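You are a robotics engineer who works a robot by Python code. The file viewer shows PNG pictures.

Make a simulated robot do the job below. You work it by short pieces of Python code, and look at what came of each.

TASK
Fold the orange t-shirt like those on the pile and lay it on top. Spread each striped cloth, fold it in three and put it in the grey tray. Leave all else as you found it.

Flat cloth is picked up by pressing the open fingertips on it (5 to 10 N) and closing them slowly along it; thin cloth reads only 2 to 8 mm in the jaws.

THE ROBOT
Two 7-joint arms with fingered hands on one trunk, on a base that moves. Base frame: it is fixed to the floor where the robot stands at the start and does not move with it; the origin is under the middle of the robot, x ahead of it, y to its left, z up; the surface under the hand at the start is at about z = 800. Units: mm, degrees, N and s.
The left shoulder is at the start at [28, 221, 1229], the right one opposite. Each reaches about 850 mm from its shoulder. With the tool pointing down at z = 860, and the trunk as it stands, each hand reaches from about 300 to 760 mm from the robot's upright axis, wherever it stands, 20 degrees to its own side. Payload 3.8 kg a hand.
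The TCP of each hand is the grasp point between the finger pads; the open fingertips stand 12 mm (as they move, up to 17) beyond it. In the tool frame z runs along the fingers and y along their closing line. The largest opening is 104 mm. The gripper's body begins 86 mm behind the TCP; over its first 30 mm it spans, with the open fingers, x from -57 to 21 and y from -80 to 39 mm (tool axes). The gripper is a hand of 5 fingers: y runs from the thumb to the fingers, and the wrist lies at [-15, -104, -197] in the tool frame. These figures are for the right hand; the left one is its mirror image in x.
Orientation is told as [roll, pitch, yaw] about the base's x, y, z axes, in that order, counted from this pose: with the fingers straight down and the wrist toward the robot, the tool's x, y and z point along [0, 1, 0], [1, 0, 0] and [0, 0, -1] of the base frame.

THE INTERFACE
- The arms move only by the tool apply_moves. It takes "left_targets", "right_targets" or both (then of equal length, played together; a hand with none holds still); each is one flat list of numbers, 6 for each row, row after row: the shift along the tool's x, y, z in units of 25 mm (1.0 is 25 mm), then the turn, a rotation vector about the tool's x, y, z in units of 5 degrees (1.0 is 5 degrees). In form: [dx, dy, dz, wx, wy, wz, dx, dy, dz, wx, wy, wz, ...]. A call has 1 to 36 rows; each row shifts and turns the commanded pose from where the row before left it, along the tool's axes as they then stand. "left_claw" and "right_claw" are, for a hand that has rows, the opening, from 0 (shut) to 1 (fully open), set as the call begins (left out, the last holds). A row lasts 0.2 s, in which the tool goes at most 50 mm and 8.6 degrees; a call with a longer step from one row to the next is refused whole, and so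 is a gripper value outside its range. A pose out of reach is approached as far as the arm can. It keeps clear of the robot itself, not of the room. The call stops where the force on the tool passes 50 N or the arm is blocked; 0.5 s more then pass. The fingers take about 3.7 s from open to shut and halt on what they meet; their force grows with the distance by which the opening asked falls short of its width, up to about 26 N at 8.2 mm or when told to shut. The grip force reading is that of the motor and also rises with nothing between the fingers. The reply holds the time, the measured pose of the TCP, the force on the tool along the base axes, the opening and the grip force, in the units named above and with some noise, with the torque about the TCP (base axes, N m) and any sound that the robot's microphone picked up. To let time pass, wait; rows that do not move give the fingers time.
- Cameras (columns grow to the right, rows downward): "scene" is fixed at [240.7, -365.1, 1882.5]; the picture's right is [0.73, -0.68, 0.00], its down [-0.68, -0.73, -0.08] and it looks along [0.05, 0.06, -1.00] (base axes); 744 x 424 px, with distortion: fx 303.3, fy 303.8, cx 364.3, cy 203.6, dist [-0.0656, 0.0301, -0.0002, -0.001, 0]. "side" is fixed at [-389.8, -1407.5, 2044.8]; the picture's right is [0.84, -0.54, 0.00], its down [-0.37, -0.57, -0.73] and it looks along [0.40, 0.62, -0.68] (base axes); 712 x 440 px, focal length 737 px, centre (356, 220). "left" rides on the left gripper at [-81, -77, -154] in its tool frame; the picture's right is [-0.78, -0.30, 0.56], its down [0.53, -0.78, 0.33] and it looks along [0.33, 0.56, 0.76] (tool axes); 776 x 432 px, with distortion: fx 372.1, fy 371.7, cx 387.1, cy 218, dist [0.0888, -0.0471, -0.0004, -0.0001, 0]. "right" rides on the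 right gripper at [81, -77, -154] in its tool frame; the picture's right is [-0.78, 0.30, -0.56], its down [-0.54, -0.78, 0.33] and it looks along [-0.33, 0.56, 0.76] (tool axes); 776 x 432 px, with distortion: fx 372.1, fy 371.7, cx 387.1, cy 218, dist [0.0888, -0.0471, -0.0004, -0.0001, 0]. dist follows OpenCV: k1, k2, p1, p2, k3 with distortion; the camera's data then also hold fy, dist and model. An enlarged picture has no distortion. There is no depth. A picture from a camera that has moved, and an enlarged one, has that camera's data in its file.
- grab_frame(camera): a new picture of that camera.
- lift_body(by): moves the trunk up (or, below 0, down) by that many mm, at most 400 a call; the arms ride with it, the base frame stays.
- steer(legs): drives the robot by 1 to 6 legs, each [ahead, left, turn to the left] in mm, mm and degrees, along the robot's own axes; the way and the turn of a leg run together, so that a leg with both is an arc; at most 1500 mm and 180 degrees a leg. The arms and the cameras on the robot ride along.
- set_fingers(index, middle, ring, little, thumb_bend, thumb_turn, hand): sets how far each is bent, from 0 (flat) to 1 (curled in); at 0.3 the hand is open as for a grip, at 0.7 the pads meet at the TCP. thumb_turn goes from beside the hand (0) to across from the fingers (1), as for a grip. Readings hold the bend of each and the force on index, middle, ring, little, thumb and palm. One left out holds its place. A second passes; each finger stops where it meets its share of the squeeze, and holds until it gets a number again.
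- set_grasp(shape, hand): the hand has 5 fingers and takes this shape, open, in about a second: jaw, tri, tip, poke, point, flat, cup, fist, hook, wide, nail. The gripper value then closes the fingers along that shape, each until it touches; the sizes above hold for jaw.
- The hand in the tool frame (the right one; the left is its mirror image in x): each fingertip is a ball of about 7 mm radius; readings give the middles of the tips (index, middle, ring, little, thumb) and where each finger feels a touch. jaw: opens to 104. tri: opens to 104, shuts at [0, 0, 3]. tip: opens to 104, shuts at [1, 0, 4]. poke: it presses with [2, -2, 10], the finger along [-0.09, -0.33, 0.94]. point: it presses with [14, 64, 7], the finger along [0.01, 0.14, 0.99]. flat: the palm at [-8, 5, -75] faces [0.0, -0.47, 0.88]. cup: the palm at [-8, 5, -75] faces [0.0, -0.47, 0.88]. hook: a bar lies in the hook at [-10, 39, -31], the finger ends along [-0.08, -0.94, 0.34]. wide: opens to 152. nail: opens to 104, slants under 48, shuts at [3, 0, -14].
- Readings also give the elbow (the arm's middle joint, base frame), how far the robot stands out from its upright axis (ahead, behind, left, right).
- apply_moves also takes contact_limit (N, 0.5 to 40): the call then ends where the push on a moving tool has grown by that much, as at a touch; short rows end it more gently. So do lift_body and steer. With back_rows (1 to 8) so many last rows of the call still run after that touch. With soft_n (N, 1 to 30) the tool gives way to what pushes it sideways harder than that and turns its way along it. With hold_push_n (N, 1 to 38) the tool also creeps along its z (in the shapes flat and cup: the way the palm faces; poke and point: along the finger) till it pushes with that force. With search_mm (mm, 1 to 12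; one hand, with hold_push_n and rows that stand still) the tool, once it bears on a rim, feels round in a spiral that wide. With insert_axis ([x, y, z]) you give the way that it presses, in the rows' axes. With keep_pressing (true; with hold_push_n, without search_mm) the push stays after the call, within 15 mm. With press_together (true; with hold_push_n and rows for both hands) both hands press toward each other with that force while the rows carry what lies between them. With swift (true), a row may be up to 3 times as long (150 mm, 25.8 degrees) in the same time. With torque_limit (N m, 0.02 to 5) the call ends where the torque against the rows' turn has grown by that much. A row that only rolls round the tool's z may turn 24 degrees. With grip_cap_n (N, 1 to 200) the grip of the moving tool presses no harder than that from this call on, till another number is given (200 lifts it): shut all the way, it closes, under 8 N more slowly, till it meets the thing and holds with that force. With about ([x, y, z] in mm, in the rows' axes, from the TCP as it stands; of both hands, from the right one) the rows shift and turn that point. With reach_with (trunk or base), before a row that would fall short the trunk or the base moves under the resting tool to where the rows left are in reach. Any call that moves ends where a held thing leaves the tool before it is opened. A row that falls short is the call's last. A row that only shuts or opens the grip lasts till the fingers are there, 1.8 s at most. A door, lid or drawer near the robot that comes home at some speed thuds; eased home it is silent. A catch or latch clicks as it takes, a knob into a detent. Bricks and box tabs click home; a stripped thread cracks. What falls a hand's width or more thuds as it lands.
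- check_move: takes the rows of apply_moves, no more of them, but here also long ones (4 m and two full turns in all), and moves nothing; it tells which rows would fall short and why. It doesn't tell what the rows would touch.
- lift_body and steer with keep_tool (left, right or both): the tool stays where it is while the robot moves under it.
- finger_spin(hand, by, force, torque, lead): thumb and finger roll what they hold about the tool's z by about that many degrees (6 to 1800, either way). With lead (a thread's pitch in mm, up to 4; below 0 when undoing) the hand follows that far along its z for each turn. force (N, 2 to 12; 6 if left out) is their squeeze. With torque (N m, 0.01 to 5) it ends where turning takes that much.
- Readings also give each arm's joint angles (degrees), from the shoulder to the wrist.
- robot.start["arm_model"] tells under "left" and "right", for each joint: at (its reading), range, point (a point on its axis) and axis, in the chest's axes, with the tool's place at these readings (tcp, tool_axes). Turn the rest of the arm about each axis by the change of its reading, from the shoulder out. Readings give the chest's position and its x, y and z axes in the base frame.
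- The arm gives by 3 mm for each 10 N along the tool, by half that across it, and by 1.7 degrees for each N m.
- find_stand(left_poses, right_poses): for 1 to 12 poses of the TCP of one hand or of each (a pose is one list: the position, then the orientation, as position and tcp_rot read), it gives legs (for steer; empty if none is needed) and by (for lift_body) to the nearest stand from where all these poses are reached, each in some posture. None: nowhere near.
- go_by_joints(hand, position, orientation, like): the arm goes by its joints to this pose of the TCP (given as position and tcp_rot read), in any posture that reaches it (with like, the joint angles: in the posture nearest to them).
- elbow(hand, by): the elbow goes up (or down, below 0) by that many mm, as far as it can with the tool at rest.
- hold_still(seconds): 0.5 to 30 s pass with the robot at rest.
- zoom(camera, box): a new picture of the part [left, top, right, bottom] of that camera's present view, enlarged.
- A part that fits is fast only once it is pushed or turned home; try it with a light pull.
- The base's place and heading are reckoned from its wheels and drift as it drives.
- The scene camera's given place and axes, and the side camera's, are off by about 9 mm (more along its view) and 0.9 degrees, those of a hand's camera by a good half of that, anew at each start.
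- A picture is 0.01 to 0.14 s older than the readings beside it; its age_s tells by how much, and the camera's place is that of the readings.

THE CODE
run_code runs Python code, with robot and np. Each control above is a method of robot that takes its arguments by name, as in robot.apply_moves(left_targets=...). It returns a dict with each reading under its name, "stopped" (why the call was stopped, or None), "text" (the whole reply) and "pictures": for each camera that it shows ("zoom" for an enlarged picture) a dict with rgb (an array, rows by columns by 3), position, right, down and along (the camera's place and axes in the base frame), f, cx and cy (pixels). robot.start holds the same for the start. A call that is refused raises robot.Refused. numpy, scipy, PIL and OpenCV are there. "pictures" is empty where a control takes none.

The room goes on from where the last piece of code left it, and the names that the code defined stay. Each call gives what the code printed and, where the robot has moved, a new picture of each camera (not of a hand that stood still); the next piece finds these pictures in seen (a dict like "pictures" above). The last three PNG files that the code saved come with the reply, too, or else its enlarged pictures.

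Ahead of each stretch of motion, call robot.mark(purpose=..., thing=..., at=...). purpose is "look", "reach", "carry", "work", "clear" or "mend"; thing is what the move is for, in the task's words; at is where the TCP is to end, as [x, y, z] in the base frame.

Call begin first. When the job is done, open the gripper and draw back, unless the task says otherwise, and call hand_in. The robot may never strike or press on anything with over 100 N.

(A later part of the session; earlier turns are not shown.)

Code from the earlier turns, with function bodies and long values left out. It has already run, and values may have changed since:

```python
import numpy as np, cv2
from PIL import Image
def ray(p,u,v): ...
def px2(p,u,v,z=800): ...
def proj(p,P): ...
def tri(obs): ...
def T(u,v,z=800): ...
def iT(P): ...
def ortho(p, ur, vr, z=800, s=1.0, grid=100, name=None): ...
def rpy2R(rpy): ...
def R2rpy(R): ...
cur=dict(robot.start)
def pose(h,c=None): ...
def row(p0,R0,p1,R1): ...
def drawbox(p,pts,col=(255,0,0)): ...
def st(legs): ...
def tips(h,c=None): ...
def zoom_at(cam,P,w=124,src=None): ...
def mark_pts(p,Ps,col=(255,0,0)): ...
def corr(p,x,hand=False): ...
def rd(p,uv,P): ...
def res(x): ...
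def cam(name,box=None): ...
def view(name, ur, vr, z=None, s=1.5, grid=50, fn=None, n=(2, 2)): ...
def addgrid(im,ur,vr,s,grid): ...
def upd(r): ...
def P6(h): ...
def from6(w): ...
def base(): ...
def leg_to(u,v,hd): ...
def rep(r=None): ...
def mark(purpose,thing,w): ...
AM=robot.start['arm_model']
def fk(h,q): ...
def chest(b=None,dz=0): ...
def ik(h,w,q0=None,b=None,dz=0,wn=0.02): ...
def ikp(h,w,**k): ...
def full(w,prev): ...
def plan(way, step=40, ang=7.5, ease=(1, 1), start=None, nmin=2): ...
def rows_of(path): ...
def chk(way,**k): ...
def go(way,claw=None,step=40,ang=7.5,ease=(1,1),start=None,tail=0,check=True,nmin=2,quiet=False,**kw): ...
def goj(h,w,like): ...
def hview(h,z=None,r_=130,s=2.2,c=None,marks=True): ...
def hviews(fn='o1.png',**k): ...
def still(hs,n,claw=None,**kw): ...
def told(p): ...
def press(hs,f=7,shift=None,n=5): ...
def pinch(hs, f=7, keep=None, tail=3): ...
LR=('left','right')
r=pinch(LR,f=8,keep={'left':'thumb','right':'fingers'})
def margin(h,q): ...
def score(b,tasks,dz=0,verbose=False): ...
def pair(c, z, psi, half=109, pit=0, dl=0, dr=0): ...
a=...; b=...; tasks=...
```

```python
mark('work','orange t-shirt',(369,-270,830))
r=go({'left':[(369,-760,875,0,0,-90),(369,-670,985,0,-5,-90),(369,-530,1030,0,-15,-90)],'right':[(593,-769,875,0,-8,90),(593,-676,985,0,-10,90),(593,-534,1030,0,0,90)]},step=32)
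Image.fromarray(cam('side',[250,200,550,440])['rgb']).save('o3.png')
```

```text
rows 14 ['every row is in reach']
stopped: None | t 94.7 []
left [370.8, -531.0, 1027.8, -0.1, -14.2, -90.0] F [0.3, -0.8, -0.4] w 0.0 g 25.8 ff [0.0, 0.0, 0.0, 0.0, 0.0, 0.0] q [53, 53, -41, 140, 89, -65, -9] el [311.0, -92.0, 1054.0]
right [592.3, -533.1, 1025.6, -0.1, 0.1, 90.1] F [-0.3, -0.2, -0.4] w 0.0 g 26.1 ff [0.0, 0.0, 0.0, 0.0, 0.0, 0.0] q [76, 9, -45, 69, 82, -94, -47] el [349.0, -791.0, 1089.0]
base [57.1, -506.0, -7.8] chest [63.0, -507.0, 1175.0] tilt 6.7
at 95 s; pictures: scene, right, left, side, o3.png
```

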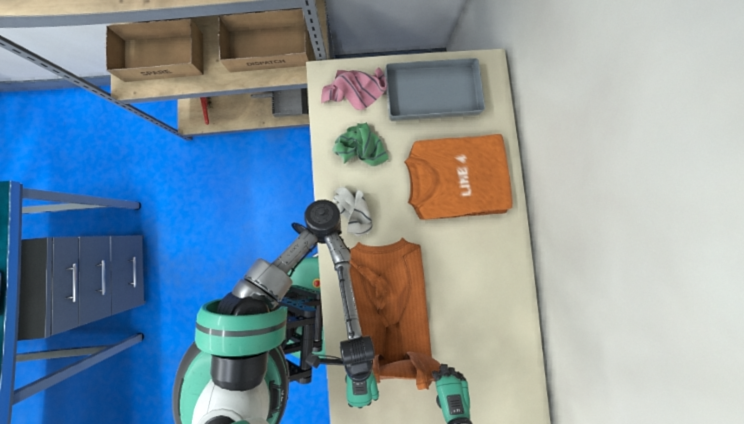

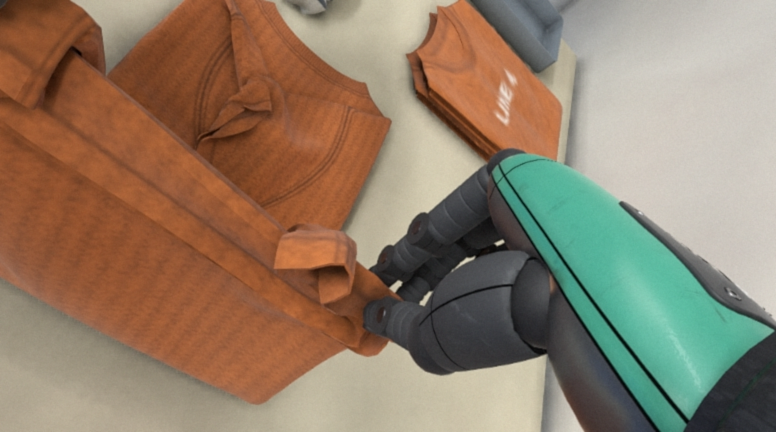

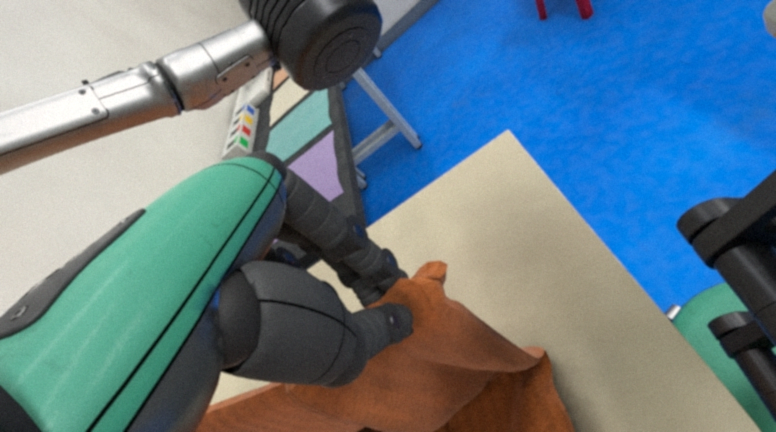

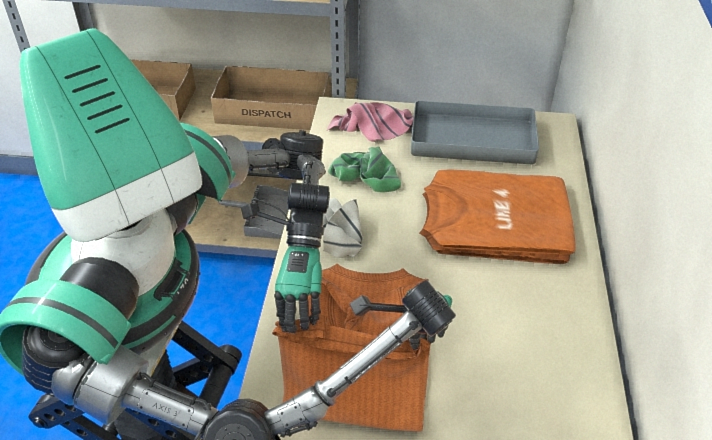

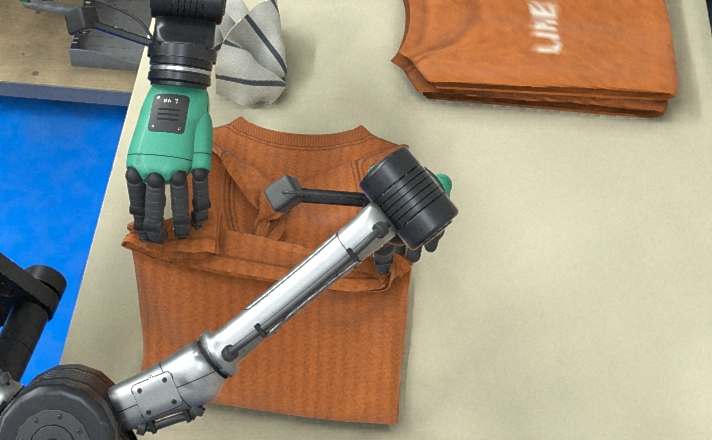

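```python
l=leg_to(15,-500,35);print(l)
r=upd(robot.steer(legs=[l],keep_tool='both'));rep(r)
_=view('scene',(250,900),(-900,-100),z=808,s=1.0,fn='o2.png')
```

```text
[-40.480568362562614, 16.109773981426283, 42.75552587132801]
stopped: None | t 102.5 []
left [372.7, -528.4, 1027.3, -0.3, -14.4, -89.7] F [0.8, -0.3, -0.8] w 0.0 g 25.5 ff [0.0, 0.0, 0.1, 0.0, 0.0, 0.0] q [70, -3, -63, 93, 95, -77, -38] el [166.0, -176.0, 1057.0]
right [594.2, -528.3, 1025.1, 0.0, 0.0, 91.0] F [0.0, -0.3, -0.2] w 0.0 g 25.9 ff [0.0, 0.0, 0.0, 0.1, 0.1, 0.0] q [27, 75, -3, 103, 103, -82, -38] el [392.0, -851.0, 1110.0]
base [22.5, -498.6, 35.7] chest [21.0, -499.0, 1177.0] tilt 6.6
at 103 s; pictures: scene, right, left, side, o2.png
```

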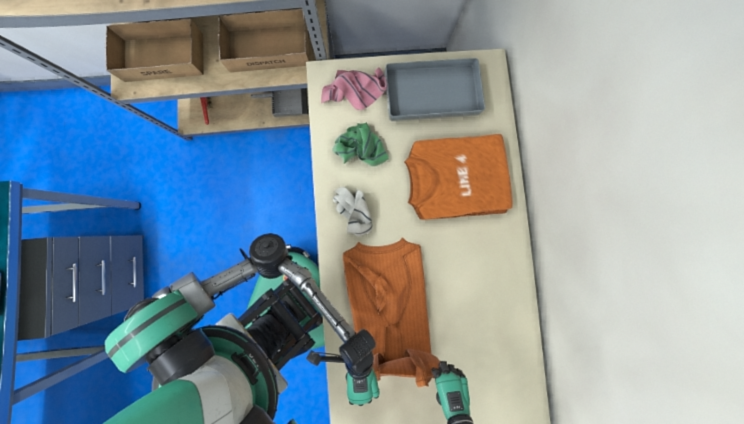

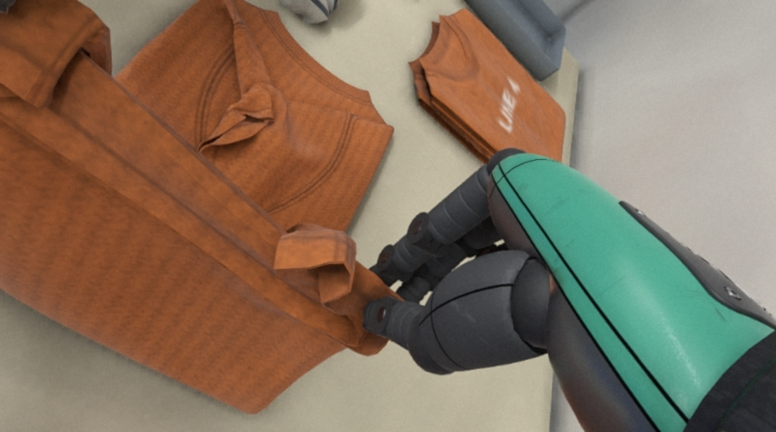

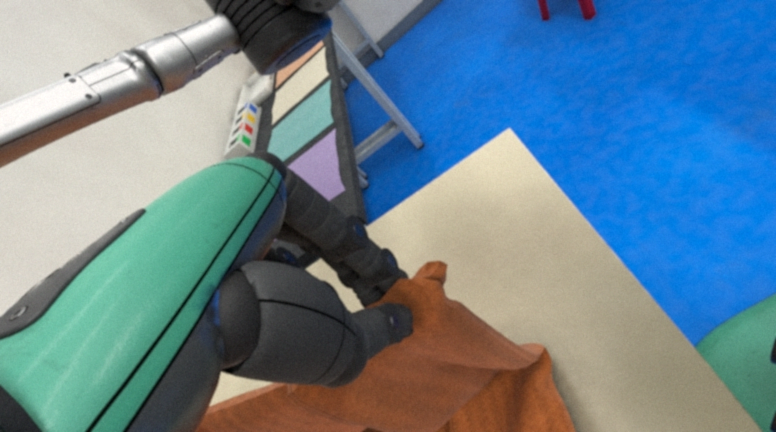

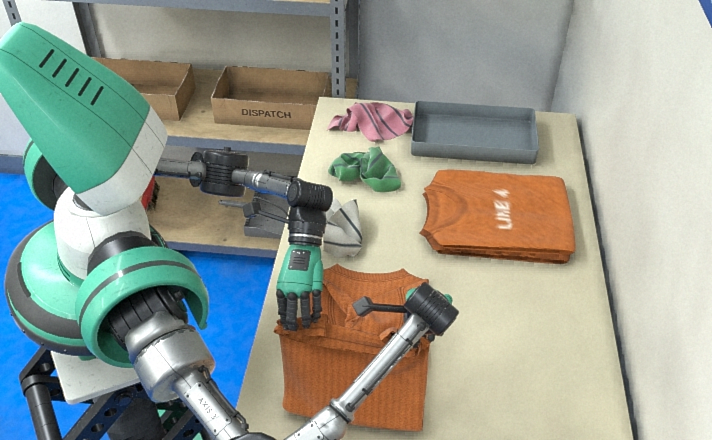

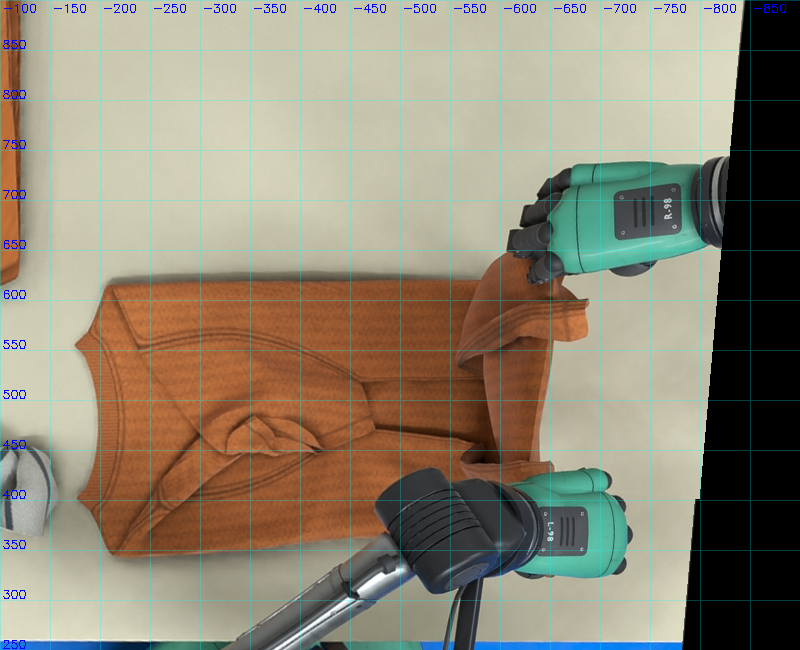

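```python
r=go({'left':[(370,-420,985,0,-18,-90),(369,-325,905,0,-22,-90),(369,-275,842,0,-25,-90)],'right':[(593,-420,985,0,10,90),(592,-325,905,0,20,90),(592,-273,842,0,28,90)]},step=30)
_=view('scene',(250,750),(-700,-100),z=815,s=1.6,fn='o2.png')
Image.fromarray(cam('side',[260,220,500,420])['rgb']).save('o3.png')
```

```text
rows 13 ['every row is in reach']
stopped: None | t 106.2 []
left [369.6, -275.0, 841.4, 0.2, -25.0, -90.2] F [1.1, -0.7, -0.9] w 0.0 g 26.3 ff [0.1, 0.0, 0.0, 0.0, 0.0, 0.0] q [52, 19, -52, 72, 107, -90, -88] el [55.0, -110.0, 987.0]
right [591.6, -273.6, 842.2, -0.1, 28.2, 90.0] F [-0.2, -0.4, -0.1] w 0.0 g 26.4 ff [0.0, 0.0, 0.0, 0.0, 0.0, 0.0] q [69, 17, -52, 54, 56, -87, -28] el [431.0, -552.0, 1055.0]
base [22.5, -498.6, 35.7] chest [21.0, -499.0, 1177.0] tilt 6.6
at 106 s; pictures: scene, right, left, side, o2.png, o3.png
```

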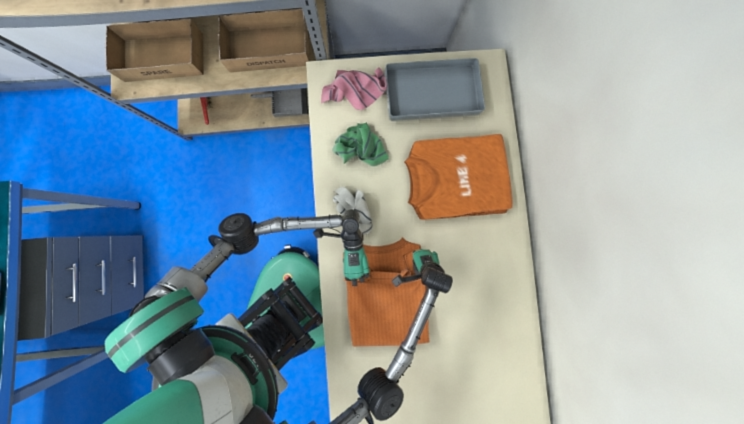

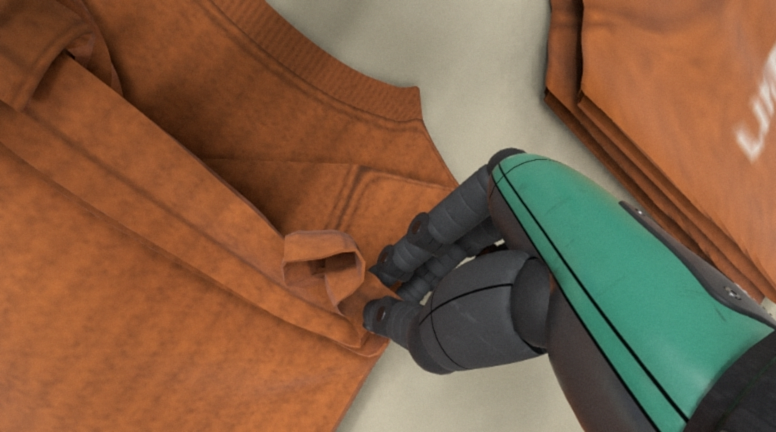

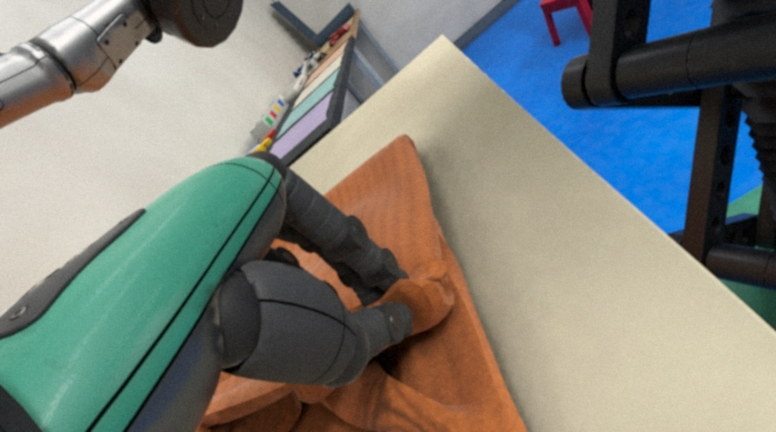

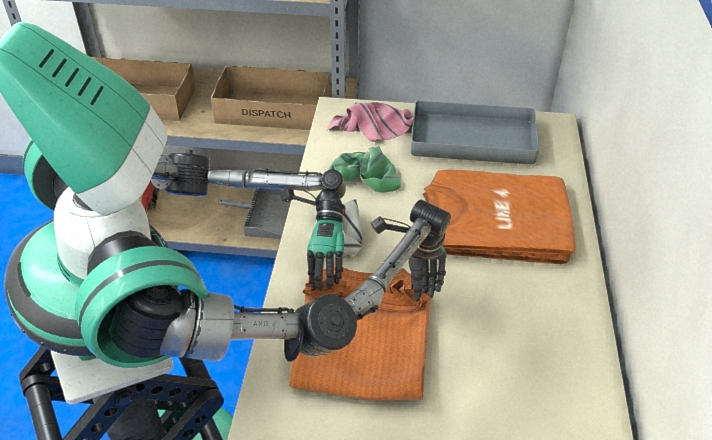

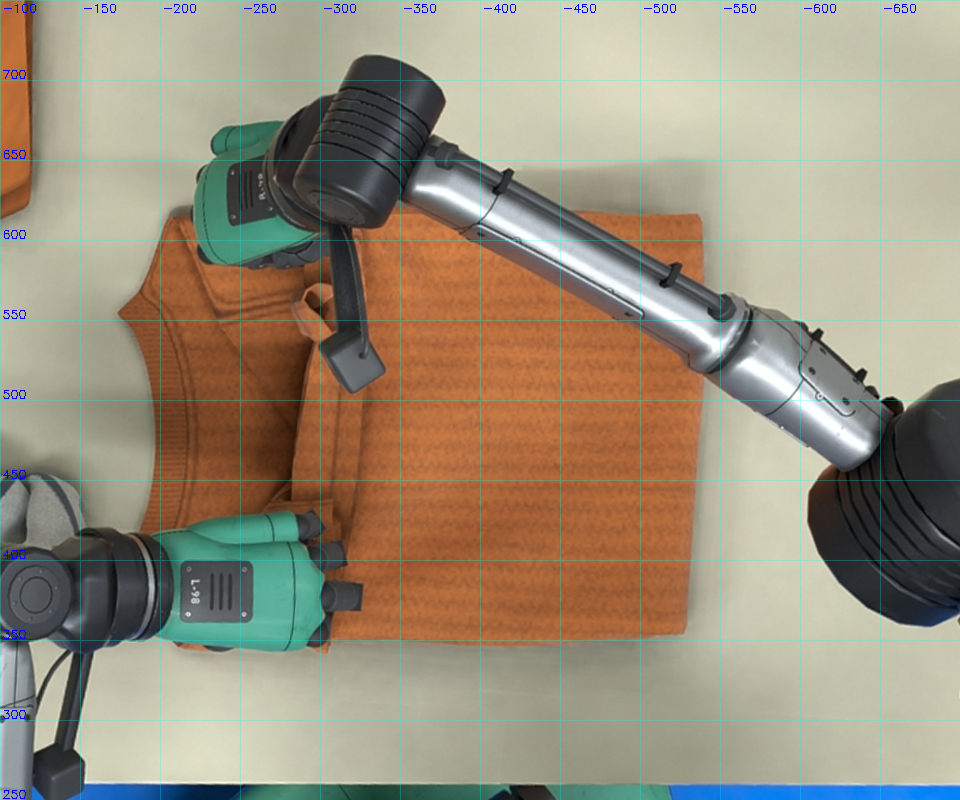

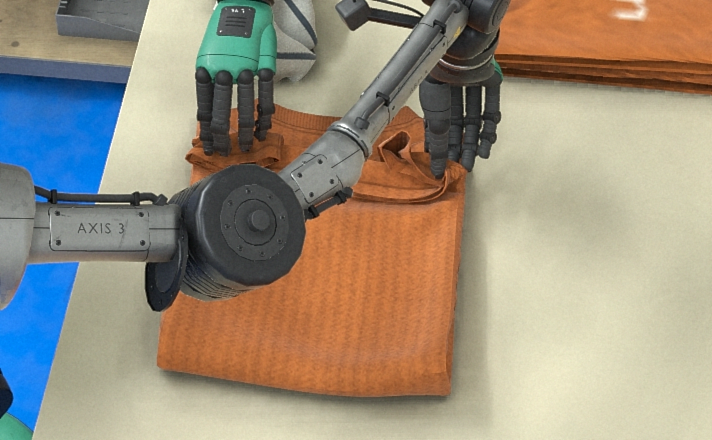

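```python
mark('work','orange t-shirt',(369,-262,830))
r=go({'left':[(369,-263,830,0,-30,-90)],'right':[(592,-253,830,0,33,90)]},step=12,quiet=True)
if r:
    mark('clear','orange t-shirt',(372,-245,875))
    r=still(LR,3,claw={'left':0.25,'right':0.25})
    r=go({'left':[(369,-238,836,0,-25,-90),(378,-240,875,0,0,-90)],'right':[(592,-228,836,0,28,90),(588,-235,875,0,0,90)]},step=25)
_=view('scene',(250,750),(-700,-100),z=815,s=1.6,fn='o2.png')
Image.fromarray(cam('side',[260,220,500,420])['rgb']).save('o3.png')
hviews(z=812,r_=130,s=2.3)
```

```text
rows 4 ['every row is in reach']
rows 7 ['every row is in reach']
stopped: None | t 112.4 []
left [377.4, -240.1, 874.8, 0.2, -0.4, -89.8] F [0.5, 0.3, -0.2] w 27.4 g 0.0 ff [0.1, 0.0, 0.1, 0.0, 0.0, 0.0] q [64, 23, -60, 83, 94, -90, -73] el [69.0, -82.0, 1031.0]
right [587.5, -234.5, 874.1, -0.2, 0.2, 89.9] F [-0.1, -0.1, -0.1] w 26.1 g 0.1 ff [0.0, 0.0, 0.0, 0.0, 0.0, 0.0] q [58, 27, -42, 73, 65, -70, -29] el [431.0, -616.0, 1021.0]
base [22.5, -498.6, 35.7] chest [21.0, -498.0, 1176.0] tilt 6.6
at 112 s; pictures: scene, right, left, side, o2.png, o3.png, o1.png
```

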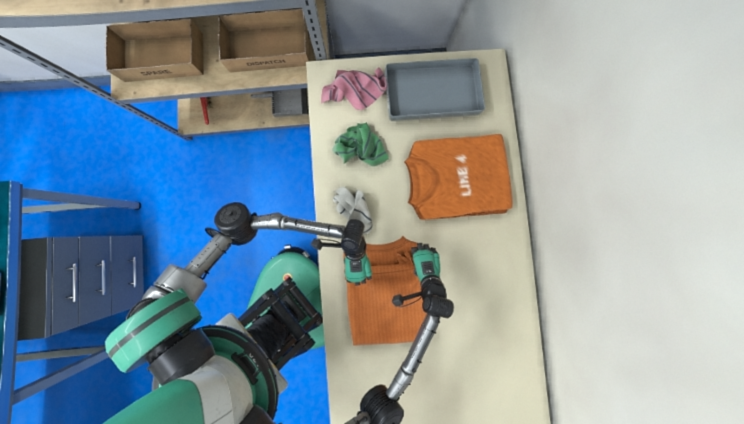

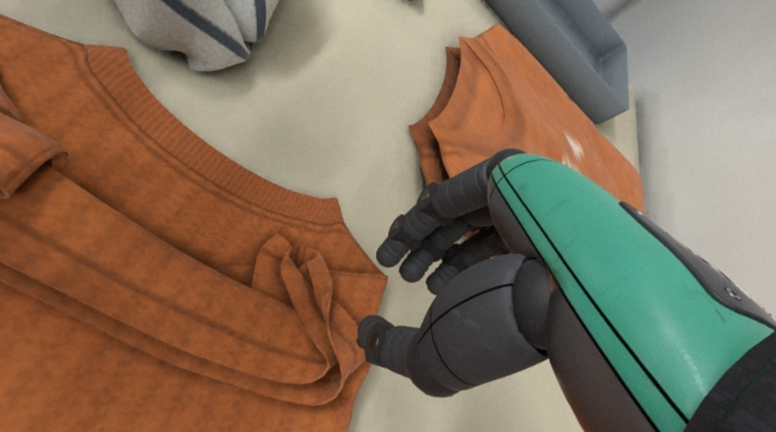

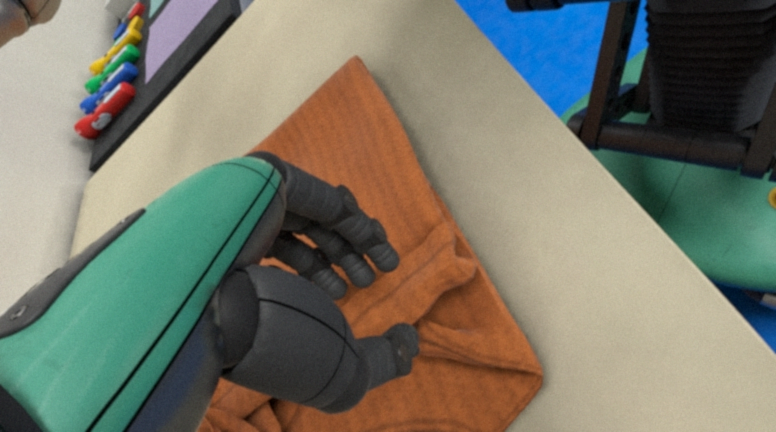

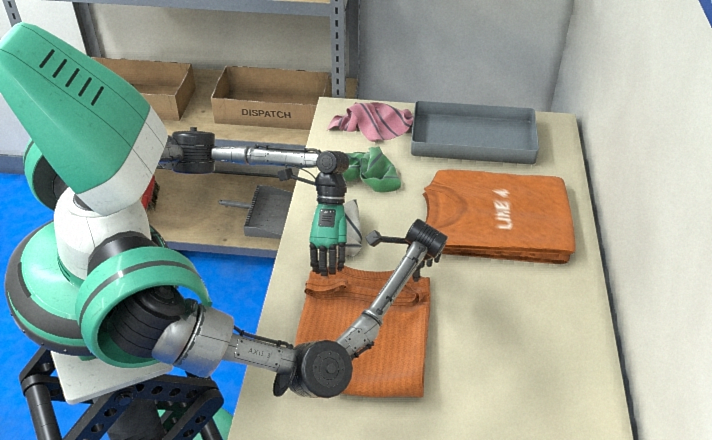

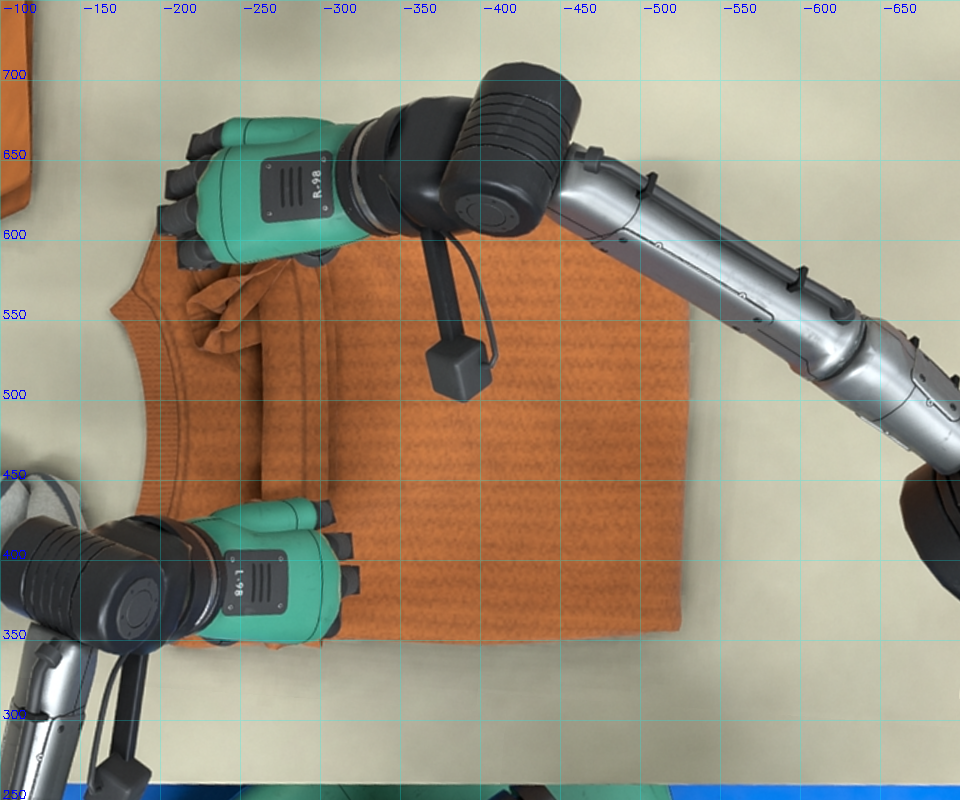

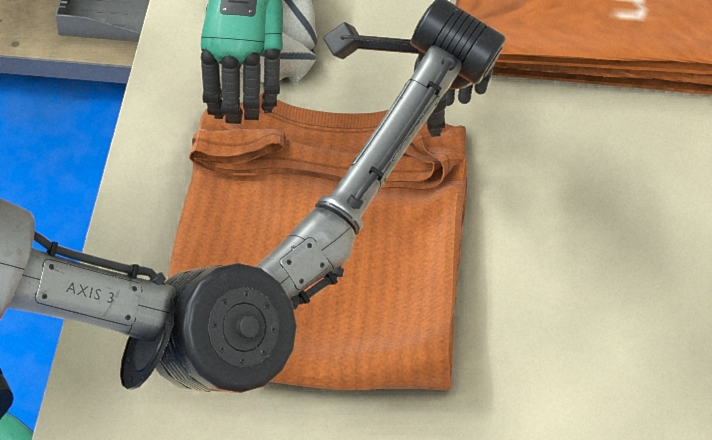

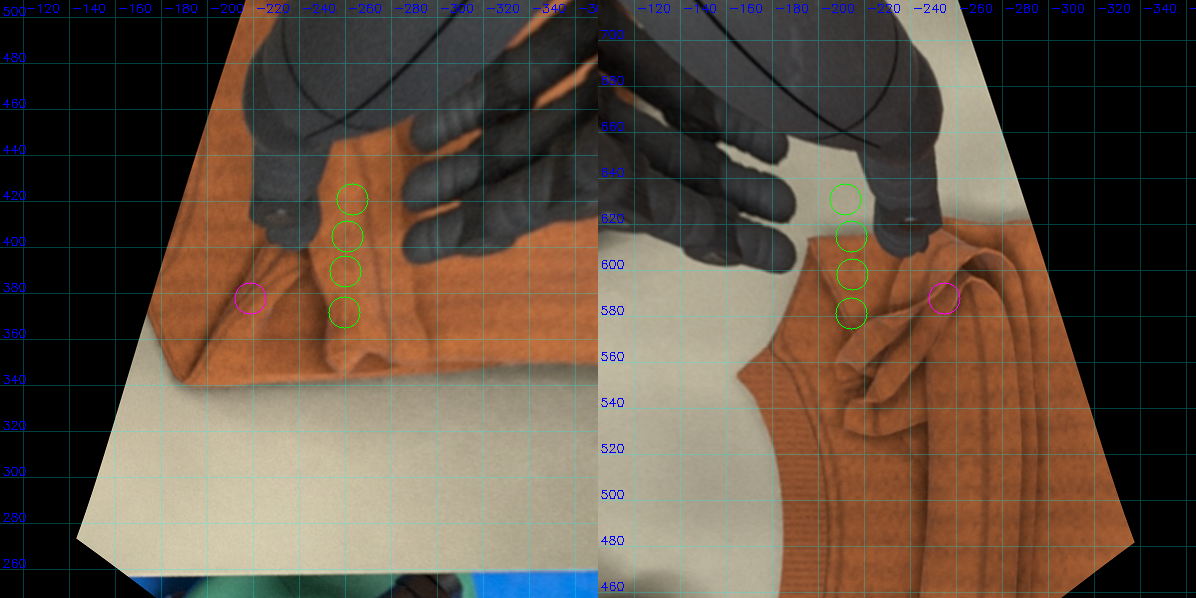

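```python
mark('work','orange t-shirt',(378,-257,815))
r=go({'left':[(378,-288,850,0,0,-90),(378,-291,822,0,0,-90)],'right':[(574,-288,850,0,0,90),(572,-292,822,0,0,90)]},claw={'left':0.12,'right':0.12},step=25,quiet=True)
r=press(LR,f=4,n=5);rep(r)
hviews(z=808,r_=100,s=3.0)
```

```text
rows 6 ['every row is in reach']
stopped: None | t 115.4 []
left [378.2, -291.6, 819.2, -0.1, 0.2, -89.9] F [-0.2, -0.4, 2.5] w 12.2 g 0.0 ff [0.0, 0.0, 0.1, 0.0, 0.1, 0.0] q [59, 18, -64, 82, 88, -83, -72] el [75.0, -107.0, 1006.0]
right [571.3, -292.4, 820.4, -0.1, -0.3, 89.8] F [0.2, -0.4, 3.3] w 11.6 g 0.1 ff [0.1, 0.1, 0.0, 0.0, 0.0, 0.1] q [46, 36, -39, 84, 67, -64, -30] el [414.0, -678.0, 993.0]
base [22.5, -498.6, 35.7] chest [21.0, -499.0, 1176.0] tilt 6.6
at 116 s; pictures: scene, right, left, side, o1.png
```

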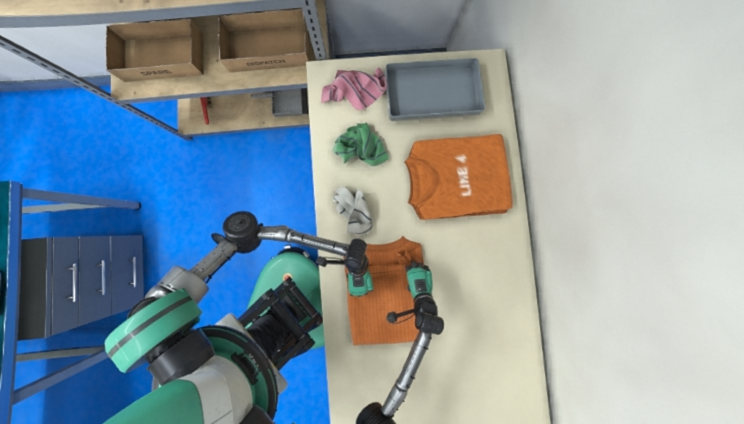

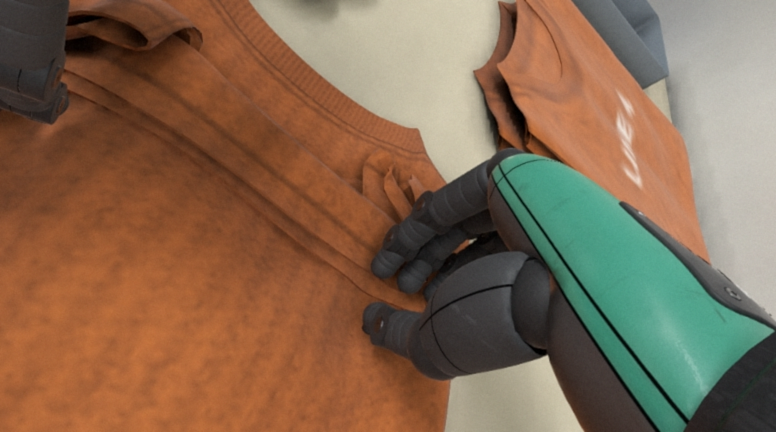

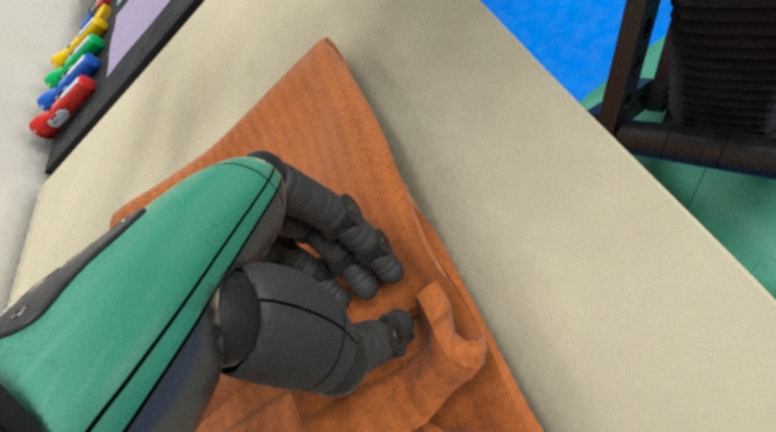

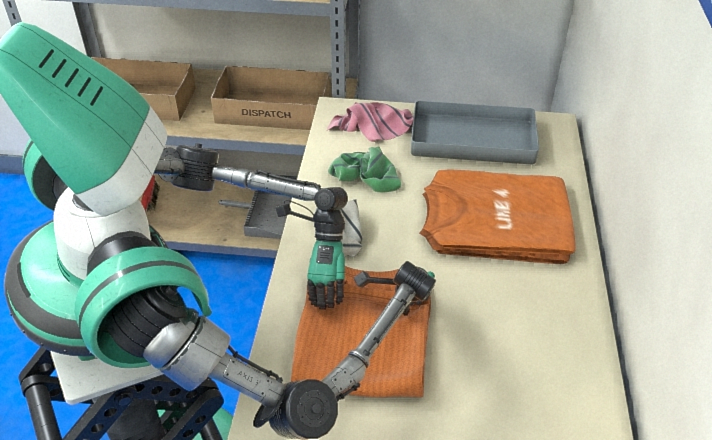

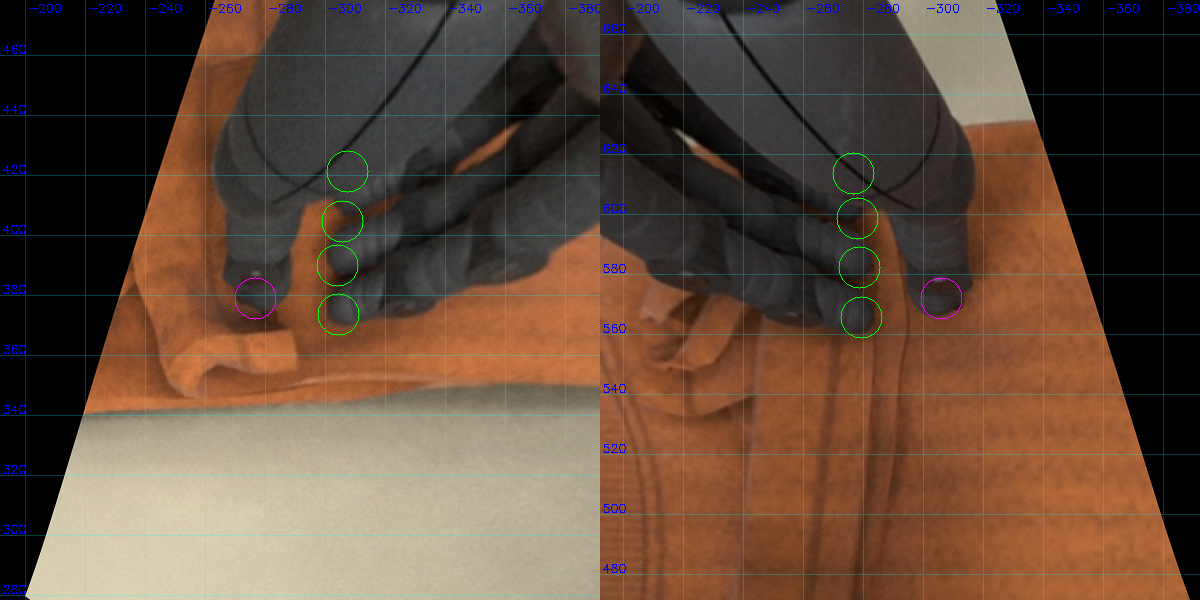

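```python
def spread(hs,to,keep,f=4,tail=1):
    n=int(np.ceil(max(to-cur[h+'_grip_width'] for h in hs)/28/0.2));a={}
    for h in hs:
        s={'thumb':1,'fingers':-1,None:0}[keep.get(h)]
        a[h+'_targets']=[0,float(s*(to-cur[h+'_grip_width'])/2/n/25),0,0,0,0]*n+[0.]*6*tail;a[h+'_claw']=float(to/104)
    return upd(robot.apply_moves(**a,**({'hold_push_n':f} if f else {})))
r=spread(LR,55,{'left':'fingers','right':'thumb'});rep(r)
hviews(z=808,r_=110,s=2.7)
_=view('scene',(250,750),(-700,-100),z=815,s=1.6,fn='o2.png')
```

```text
stopped: None | t 118.5 []
left [377.9, -270.0, 812.8, -0.1, 0.0, -90.0] F [-0.7, -1.4, 4.3] w 18.8 g 1.1 ff [0.1, 0.1, 0.0, 0.0, 0.1, 0.0] q [58, 19, -64, 80, 89, -84, -76] el [70.0, -102.0, 1006.0]
right [571.4, -270.4, 817.0, -0.1, -0.4, 89.8] F [-0.4, 0.0, 3.5] w 22.4 g 1.2 ff [0.1, 0.0, 0.1, 0.0, 0.0, 0.1] q [48, 32, -41, 79, 65, -64, -30] el [415.0, -657.0, 993.0]
base [22.5, -498.6, 35.7] chest [21.0, -499.0, 1176.0] tilt 6.6
at 120 s; pictures: scene, right, left, side, o1.png, o2.png
```

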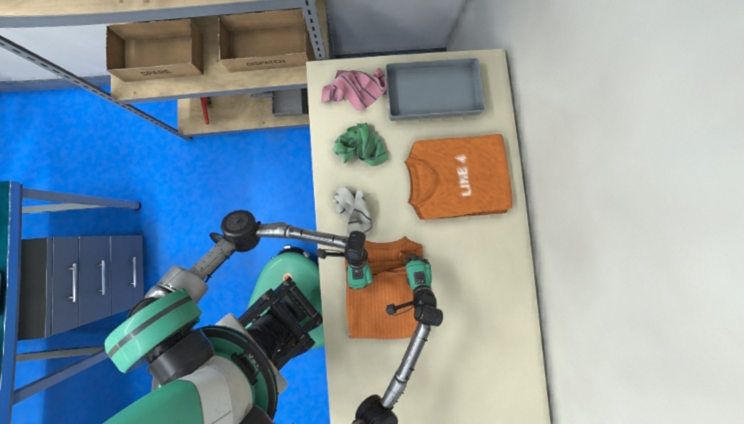

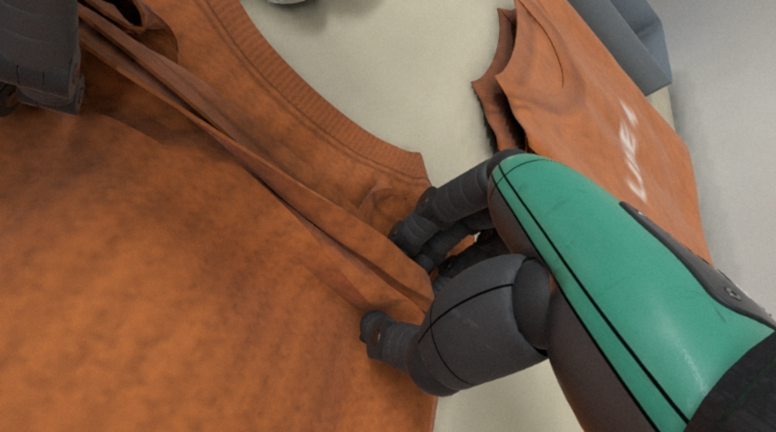

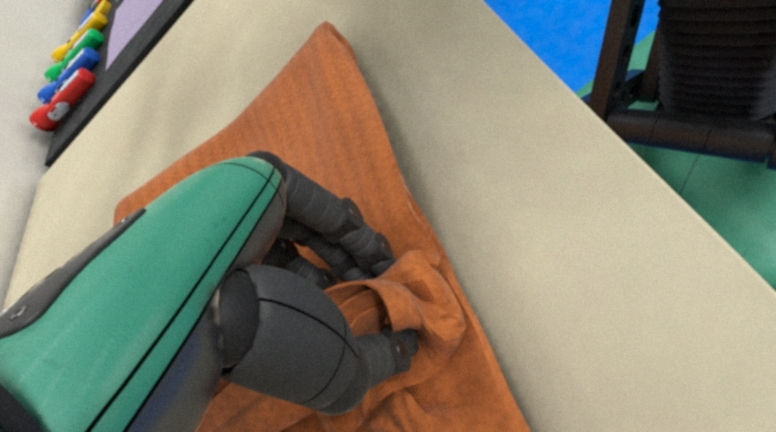

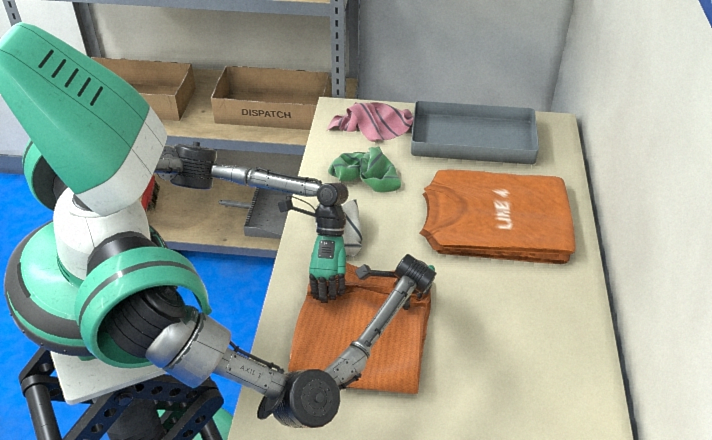

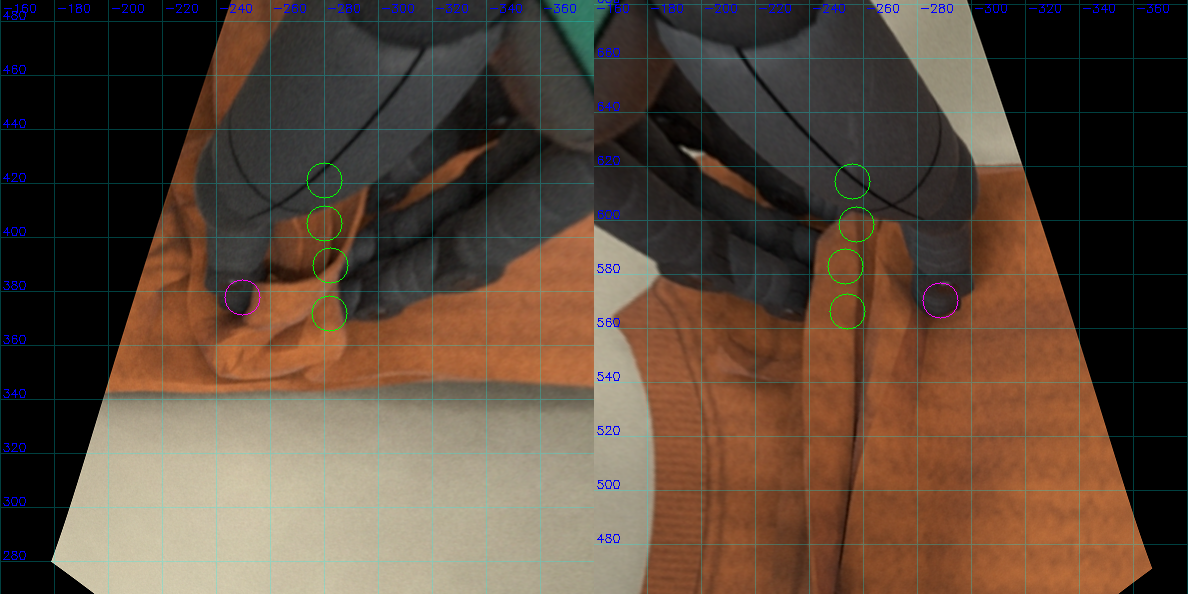

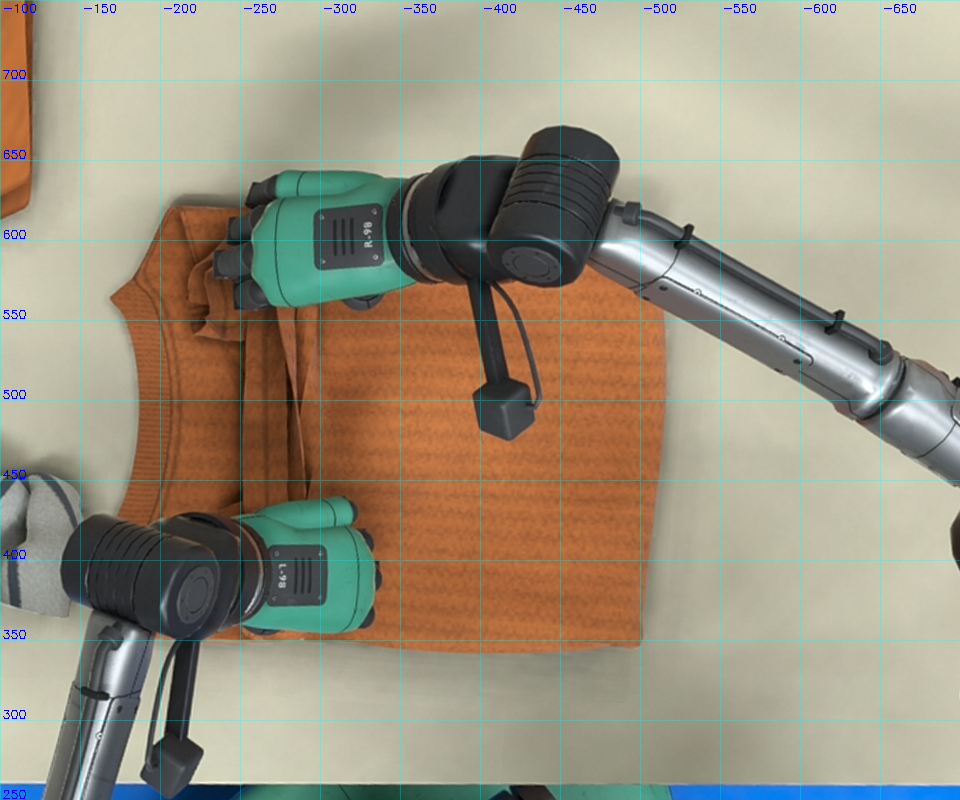

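```python
a=cam('left',[270,190,540,420]);b=cam('right',[250,150,520,400])
Image.fromarray(np.vstack([a['rgb'],b['rgb']])).save('o1.png')
Image.fromarray(cam('side',[290,240,450,340])['rgb']).save('o3.png')
print(r['text'])
```

```text
time_s: 118.5
left_position: [125.8, -447.1, 812.8]
left_tcp_rot: [-0.1, 0.0, -128.7]
left_contact_force: [-0.7, -1.4, 4.3]
left_wrist_torque: [-0.09, 0.05, -0.04]
left_grip_width: 18.8
left_grip_force: 1.1
left_shape: jaw
left_bend: [0.67, 0.66, 0.68, 0.7, 0.61, 1.0]
left_finger forces: [0.1, 0.1, 0.0, 0.0, 0.1, 0.0]
left_fingertips: [[-6.1, 12.2, 3.3], [11.6, 12.6, 3.7], [27.4, 10.2, 0.6], [43.0, 10.1, -12.6], [-0.1, -20.3, 1.6]]
left_joint angles: [58.5, 19.3, -63.5, 80.0, 88.6, -84.0, -75.5]
left_elbow: [-9.0, -123.8, 1005.9]
right_position: [276.4, -568.5, 817.0]
right_tcp_rot: [-0.1, -0.4, 51.1]
right_contact_force: [-0.4, 0.0, 3.5]
right_wrist_torque: [0.05, -0.07, 0.0]
right_grip_width: 22.4
right_grip_force: 1.2
right_shape: jaw
right_bend: [0.64, 0.63, 0.65, 0.66, 0.61, 1.0]
right_finger forces: [0.1, 0.0, 0.1, 0.0, 0.0, 0.1]
right_fingertips: [[5.4, 16.0, 2.9], [-11.3, 17.0, 2.7], [-26.9, 12.8, 1.0], [-42.8, 14.3, -12.3], [1.4, -18.4, 2.5]]
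right_joint angles: [48.0, 31.8, -40.6, 79.4, 65.4, -64.1, -30.5]
right_elbow: [-87.1, -772.0, 993.0]
left joints allow a turn about the tool's z of: [110.0, -170.0]
right joints allow a turn about the tool's z of: [170.0, -60.0]
trunk travel left (down, up): [-248.0, 208.0]
robot x, y, heading: [-294.5, -402.9, -3.0]
stands out: [650.0, 340.0, 370.0, 440.0]
chest position: [-296.2, -402.2, 1175.8]
chest axes: [[0.9921, -0.0514, -0.1143], [0.0518, 0.9987, 0.0001], [0.1141, -0.0061, 0.9934]]
at 121 s; pictures: o1.png, o3.png
```

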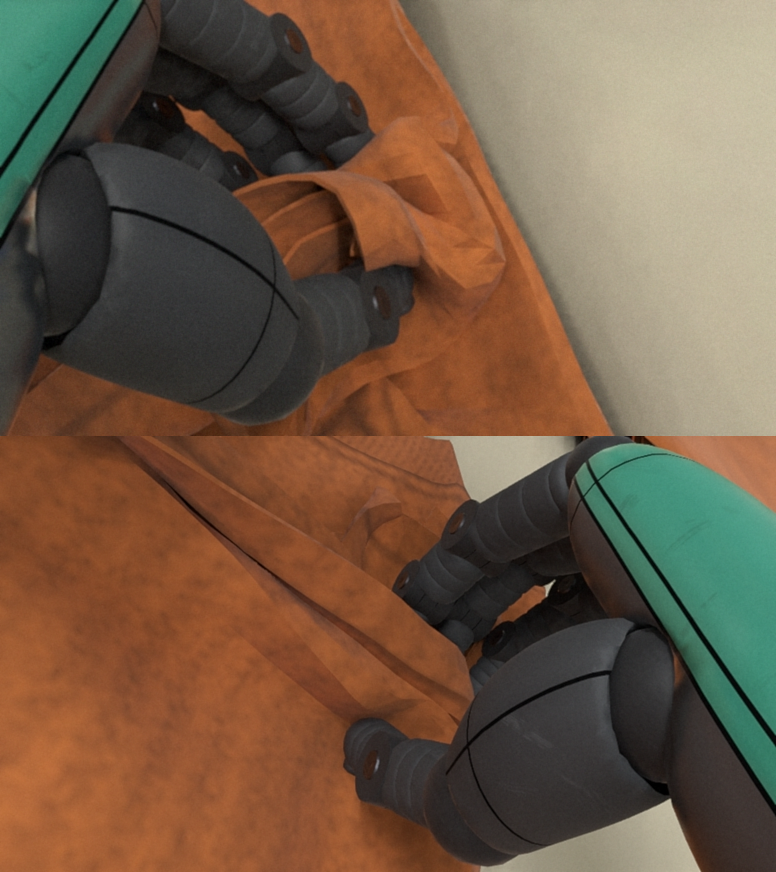

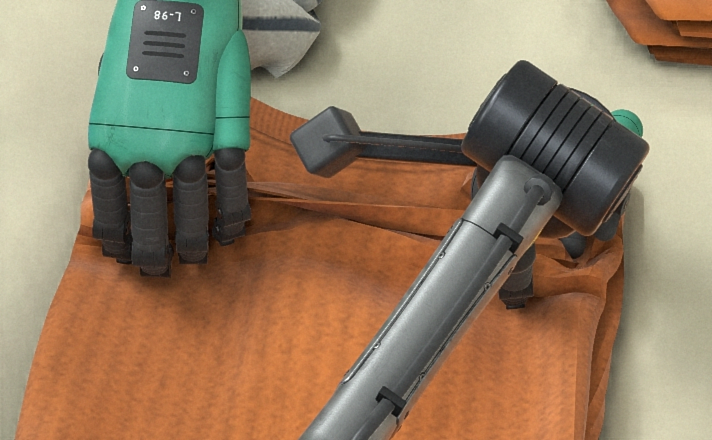

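```python
mark('mend','orange t-shirt',(378,-208,828))
a,b=P6('left'),P6('right')
r=go({'left':[a+[0,6,8,0,0,0]],'right':[b+[0,6,6,0,0,0]]},claw={'left':0,'right':0},nmin=4,tail=2,check=False)
r=go({'left':[(378,-245,842,0,-8,-90),(378,-222,838,0,-18,-90)],'right':[(572,-245,842,0,8,90),(573,-222,838,0,18,90)]},step=15)
hviews(z=812,r_=110,s=2.7)
_=view('scene',(250,750),(-700,-100),z=815,s=1.6,fn='o2.png')
Image.fromarray(cam('side',[290,230,450,340])['rgb']).save('o3.png')
```

```text
stopped: None | t 122.3 []
left [377.6, -263.5, 818.6, -0.2, 0.1, -90.0] F [0.4, -0.9, 0.2] w 0.0 g 25.6 ff [0.0, 0.0, 0.0, 0.0, 0.0, 0.0] q [59, 20, -63, 80, 89, -85, -75] el [69.0, -100.0, 1009.0]
right [571.7, -264.5, 821.1, 0.0, -0.3, 89.8] F [-0.4, -0.1, 1.3] w 5.9 g 25.9 ff [0.0, 0.0, 0.0, 0.0, 0.1, 0.0] q [49, 31, -41, 79, 65, -65, -30] el [417.0, -652.0, 994.0]
base [22.5, -498.6, 35.7] chest [21.0, -499.0, 1176.0] tilt 6.6
rows 6 ['every row is in reach']
stopped: None | t 124.1 []
left [378.4, -222.2, 838.4, 0.2, -17.7, -90.1] F [1.2, -0.5, -0.9] w 0.0 g 26.2 ff [0.0, 0.0, 0.1, 0.0, 0.1, 0.0] q [58, 20, -54, 66, 104, -92, -90] el [65.0, -98.0, 1007.0]
right [572.4, -223.0, 837.2, 0.3, 18.3, 90.1] F [-0.3, -0.2, -0.5] w 1.7 g 25.9 ff [0.0, 0.1, 0.1, 0.0, 0.0, 0.1] q [67, 15, -50, 55, 57, -79, -27] el [423.0, -545.0, 1044.0]
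base [22.5, -498.6, 35.7] chest [21.0, -498.0, 1176.0] tilt 6.6
at 125 s; pictures: scene, right, left, side, o1.png, o2.png, o3.png
```

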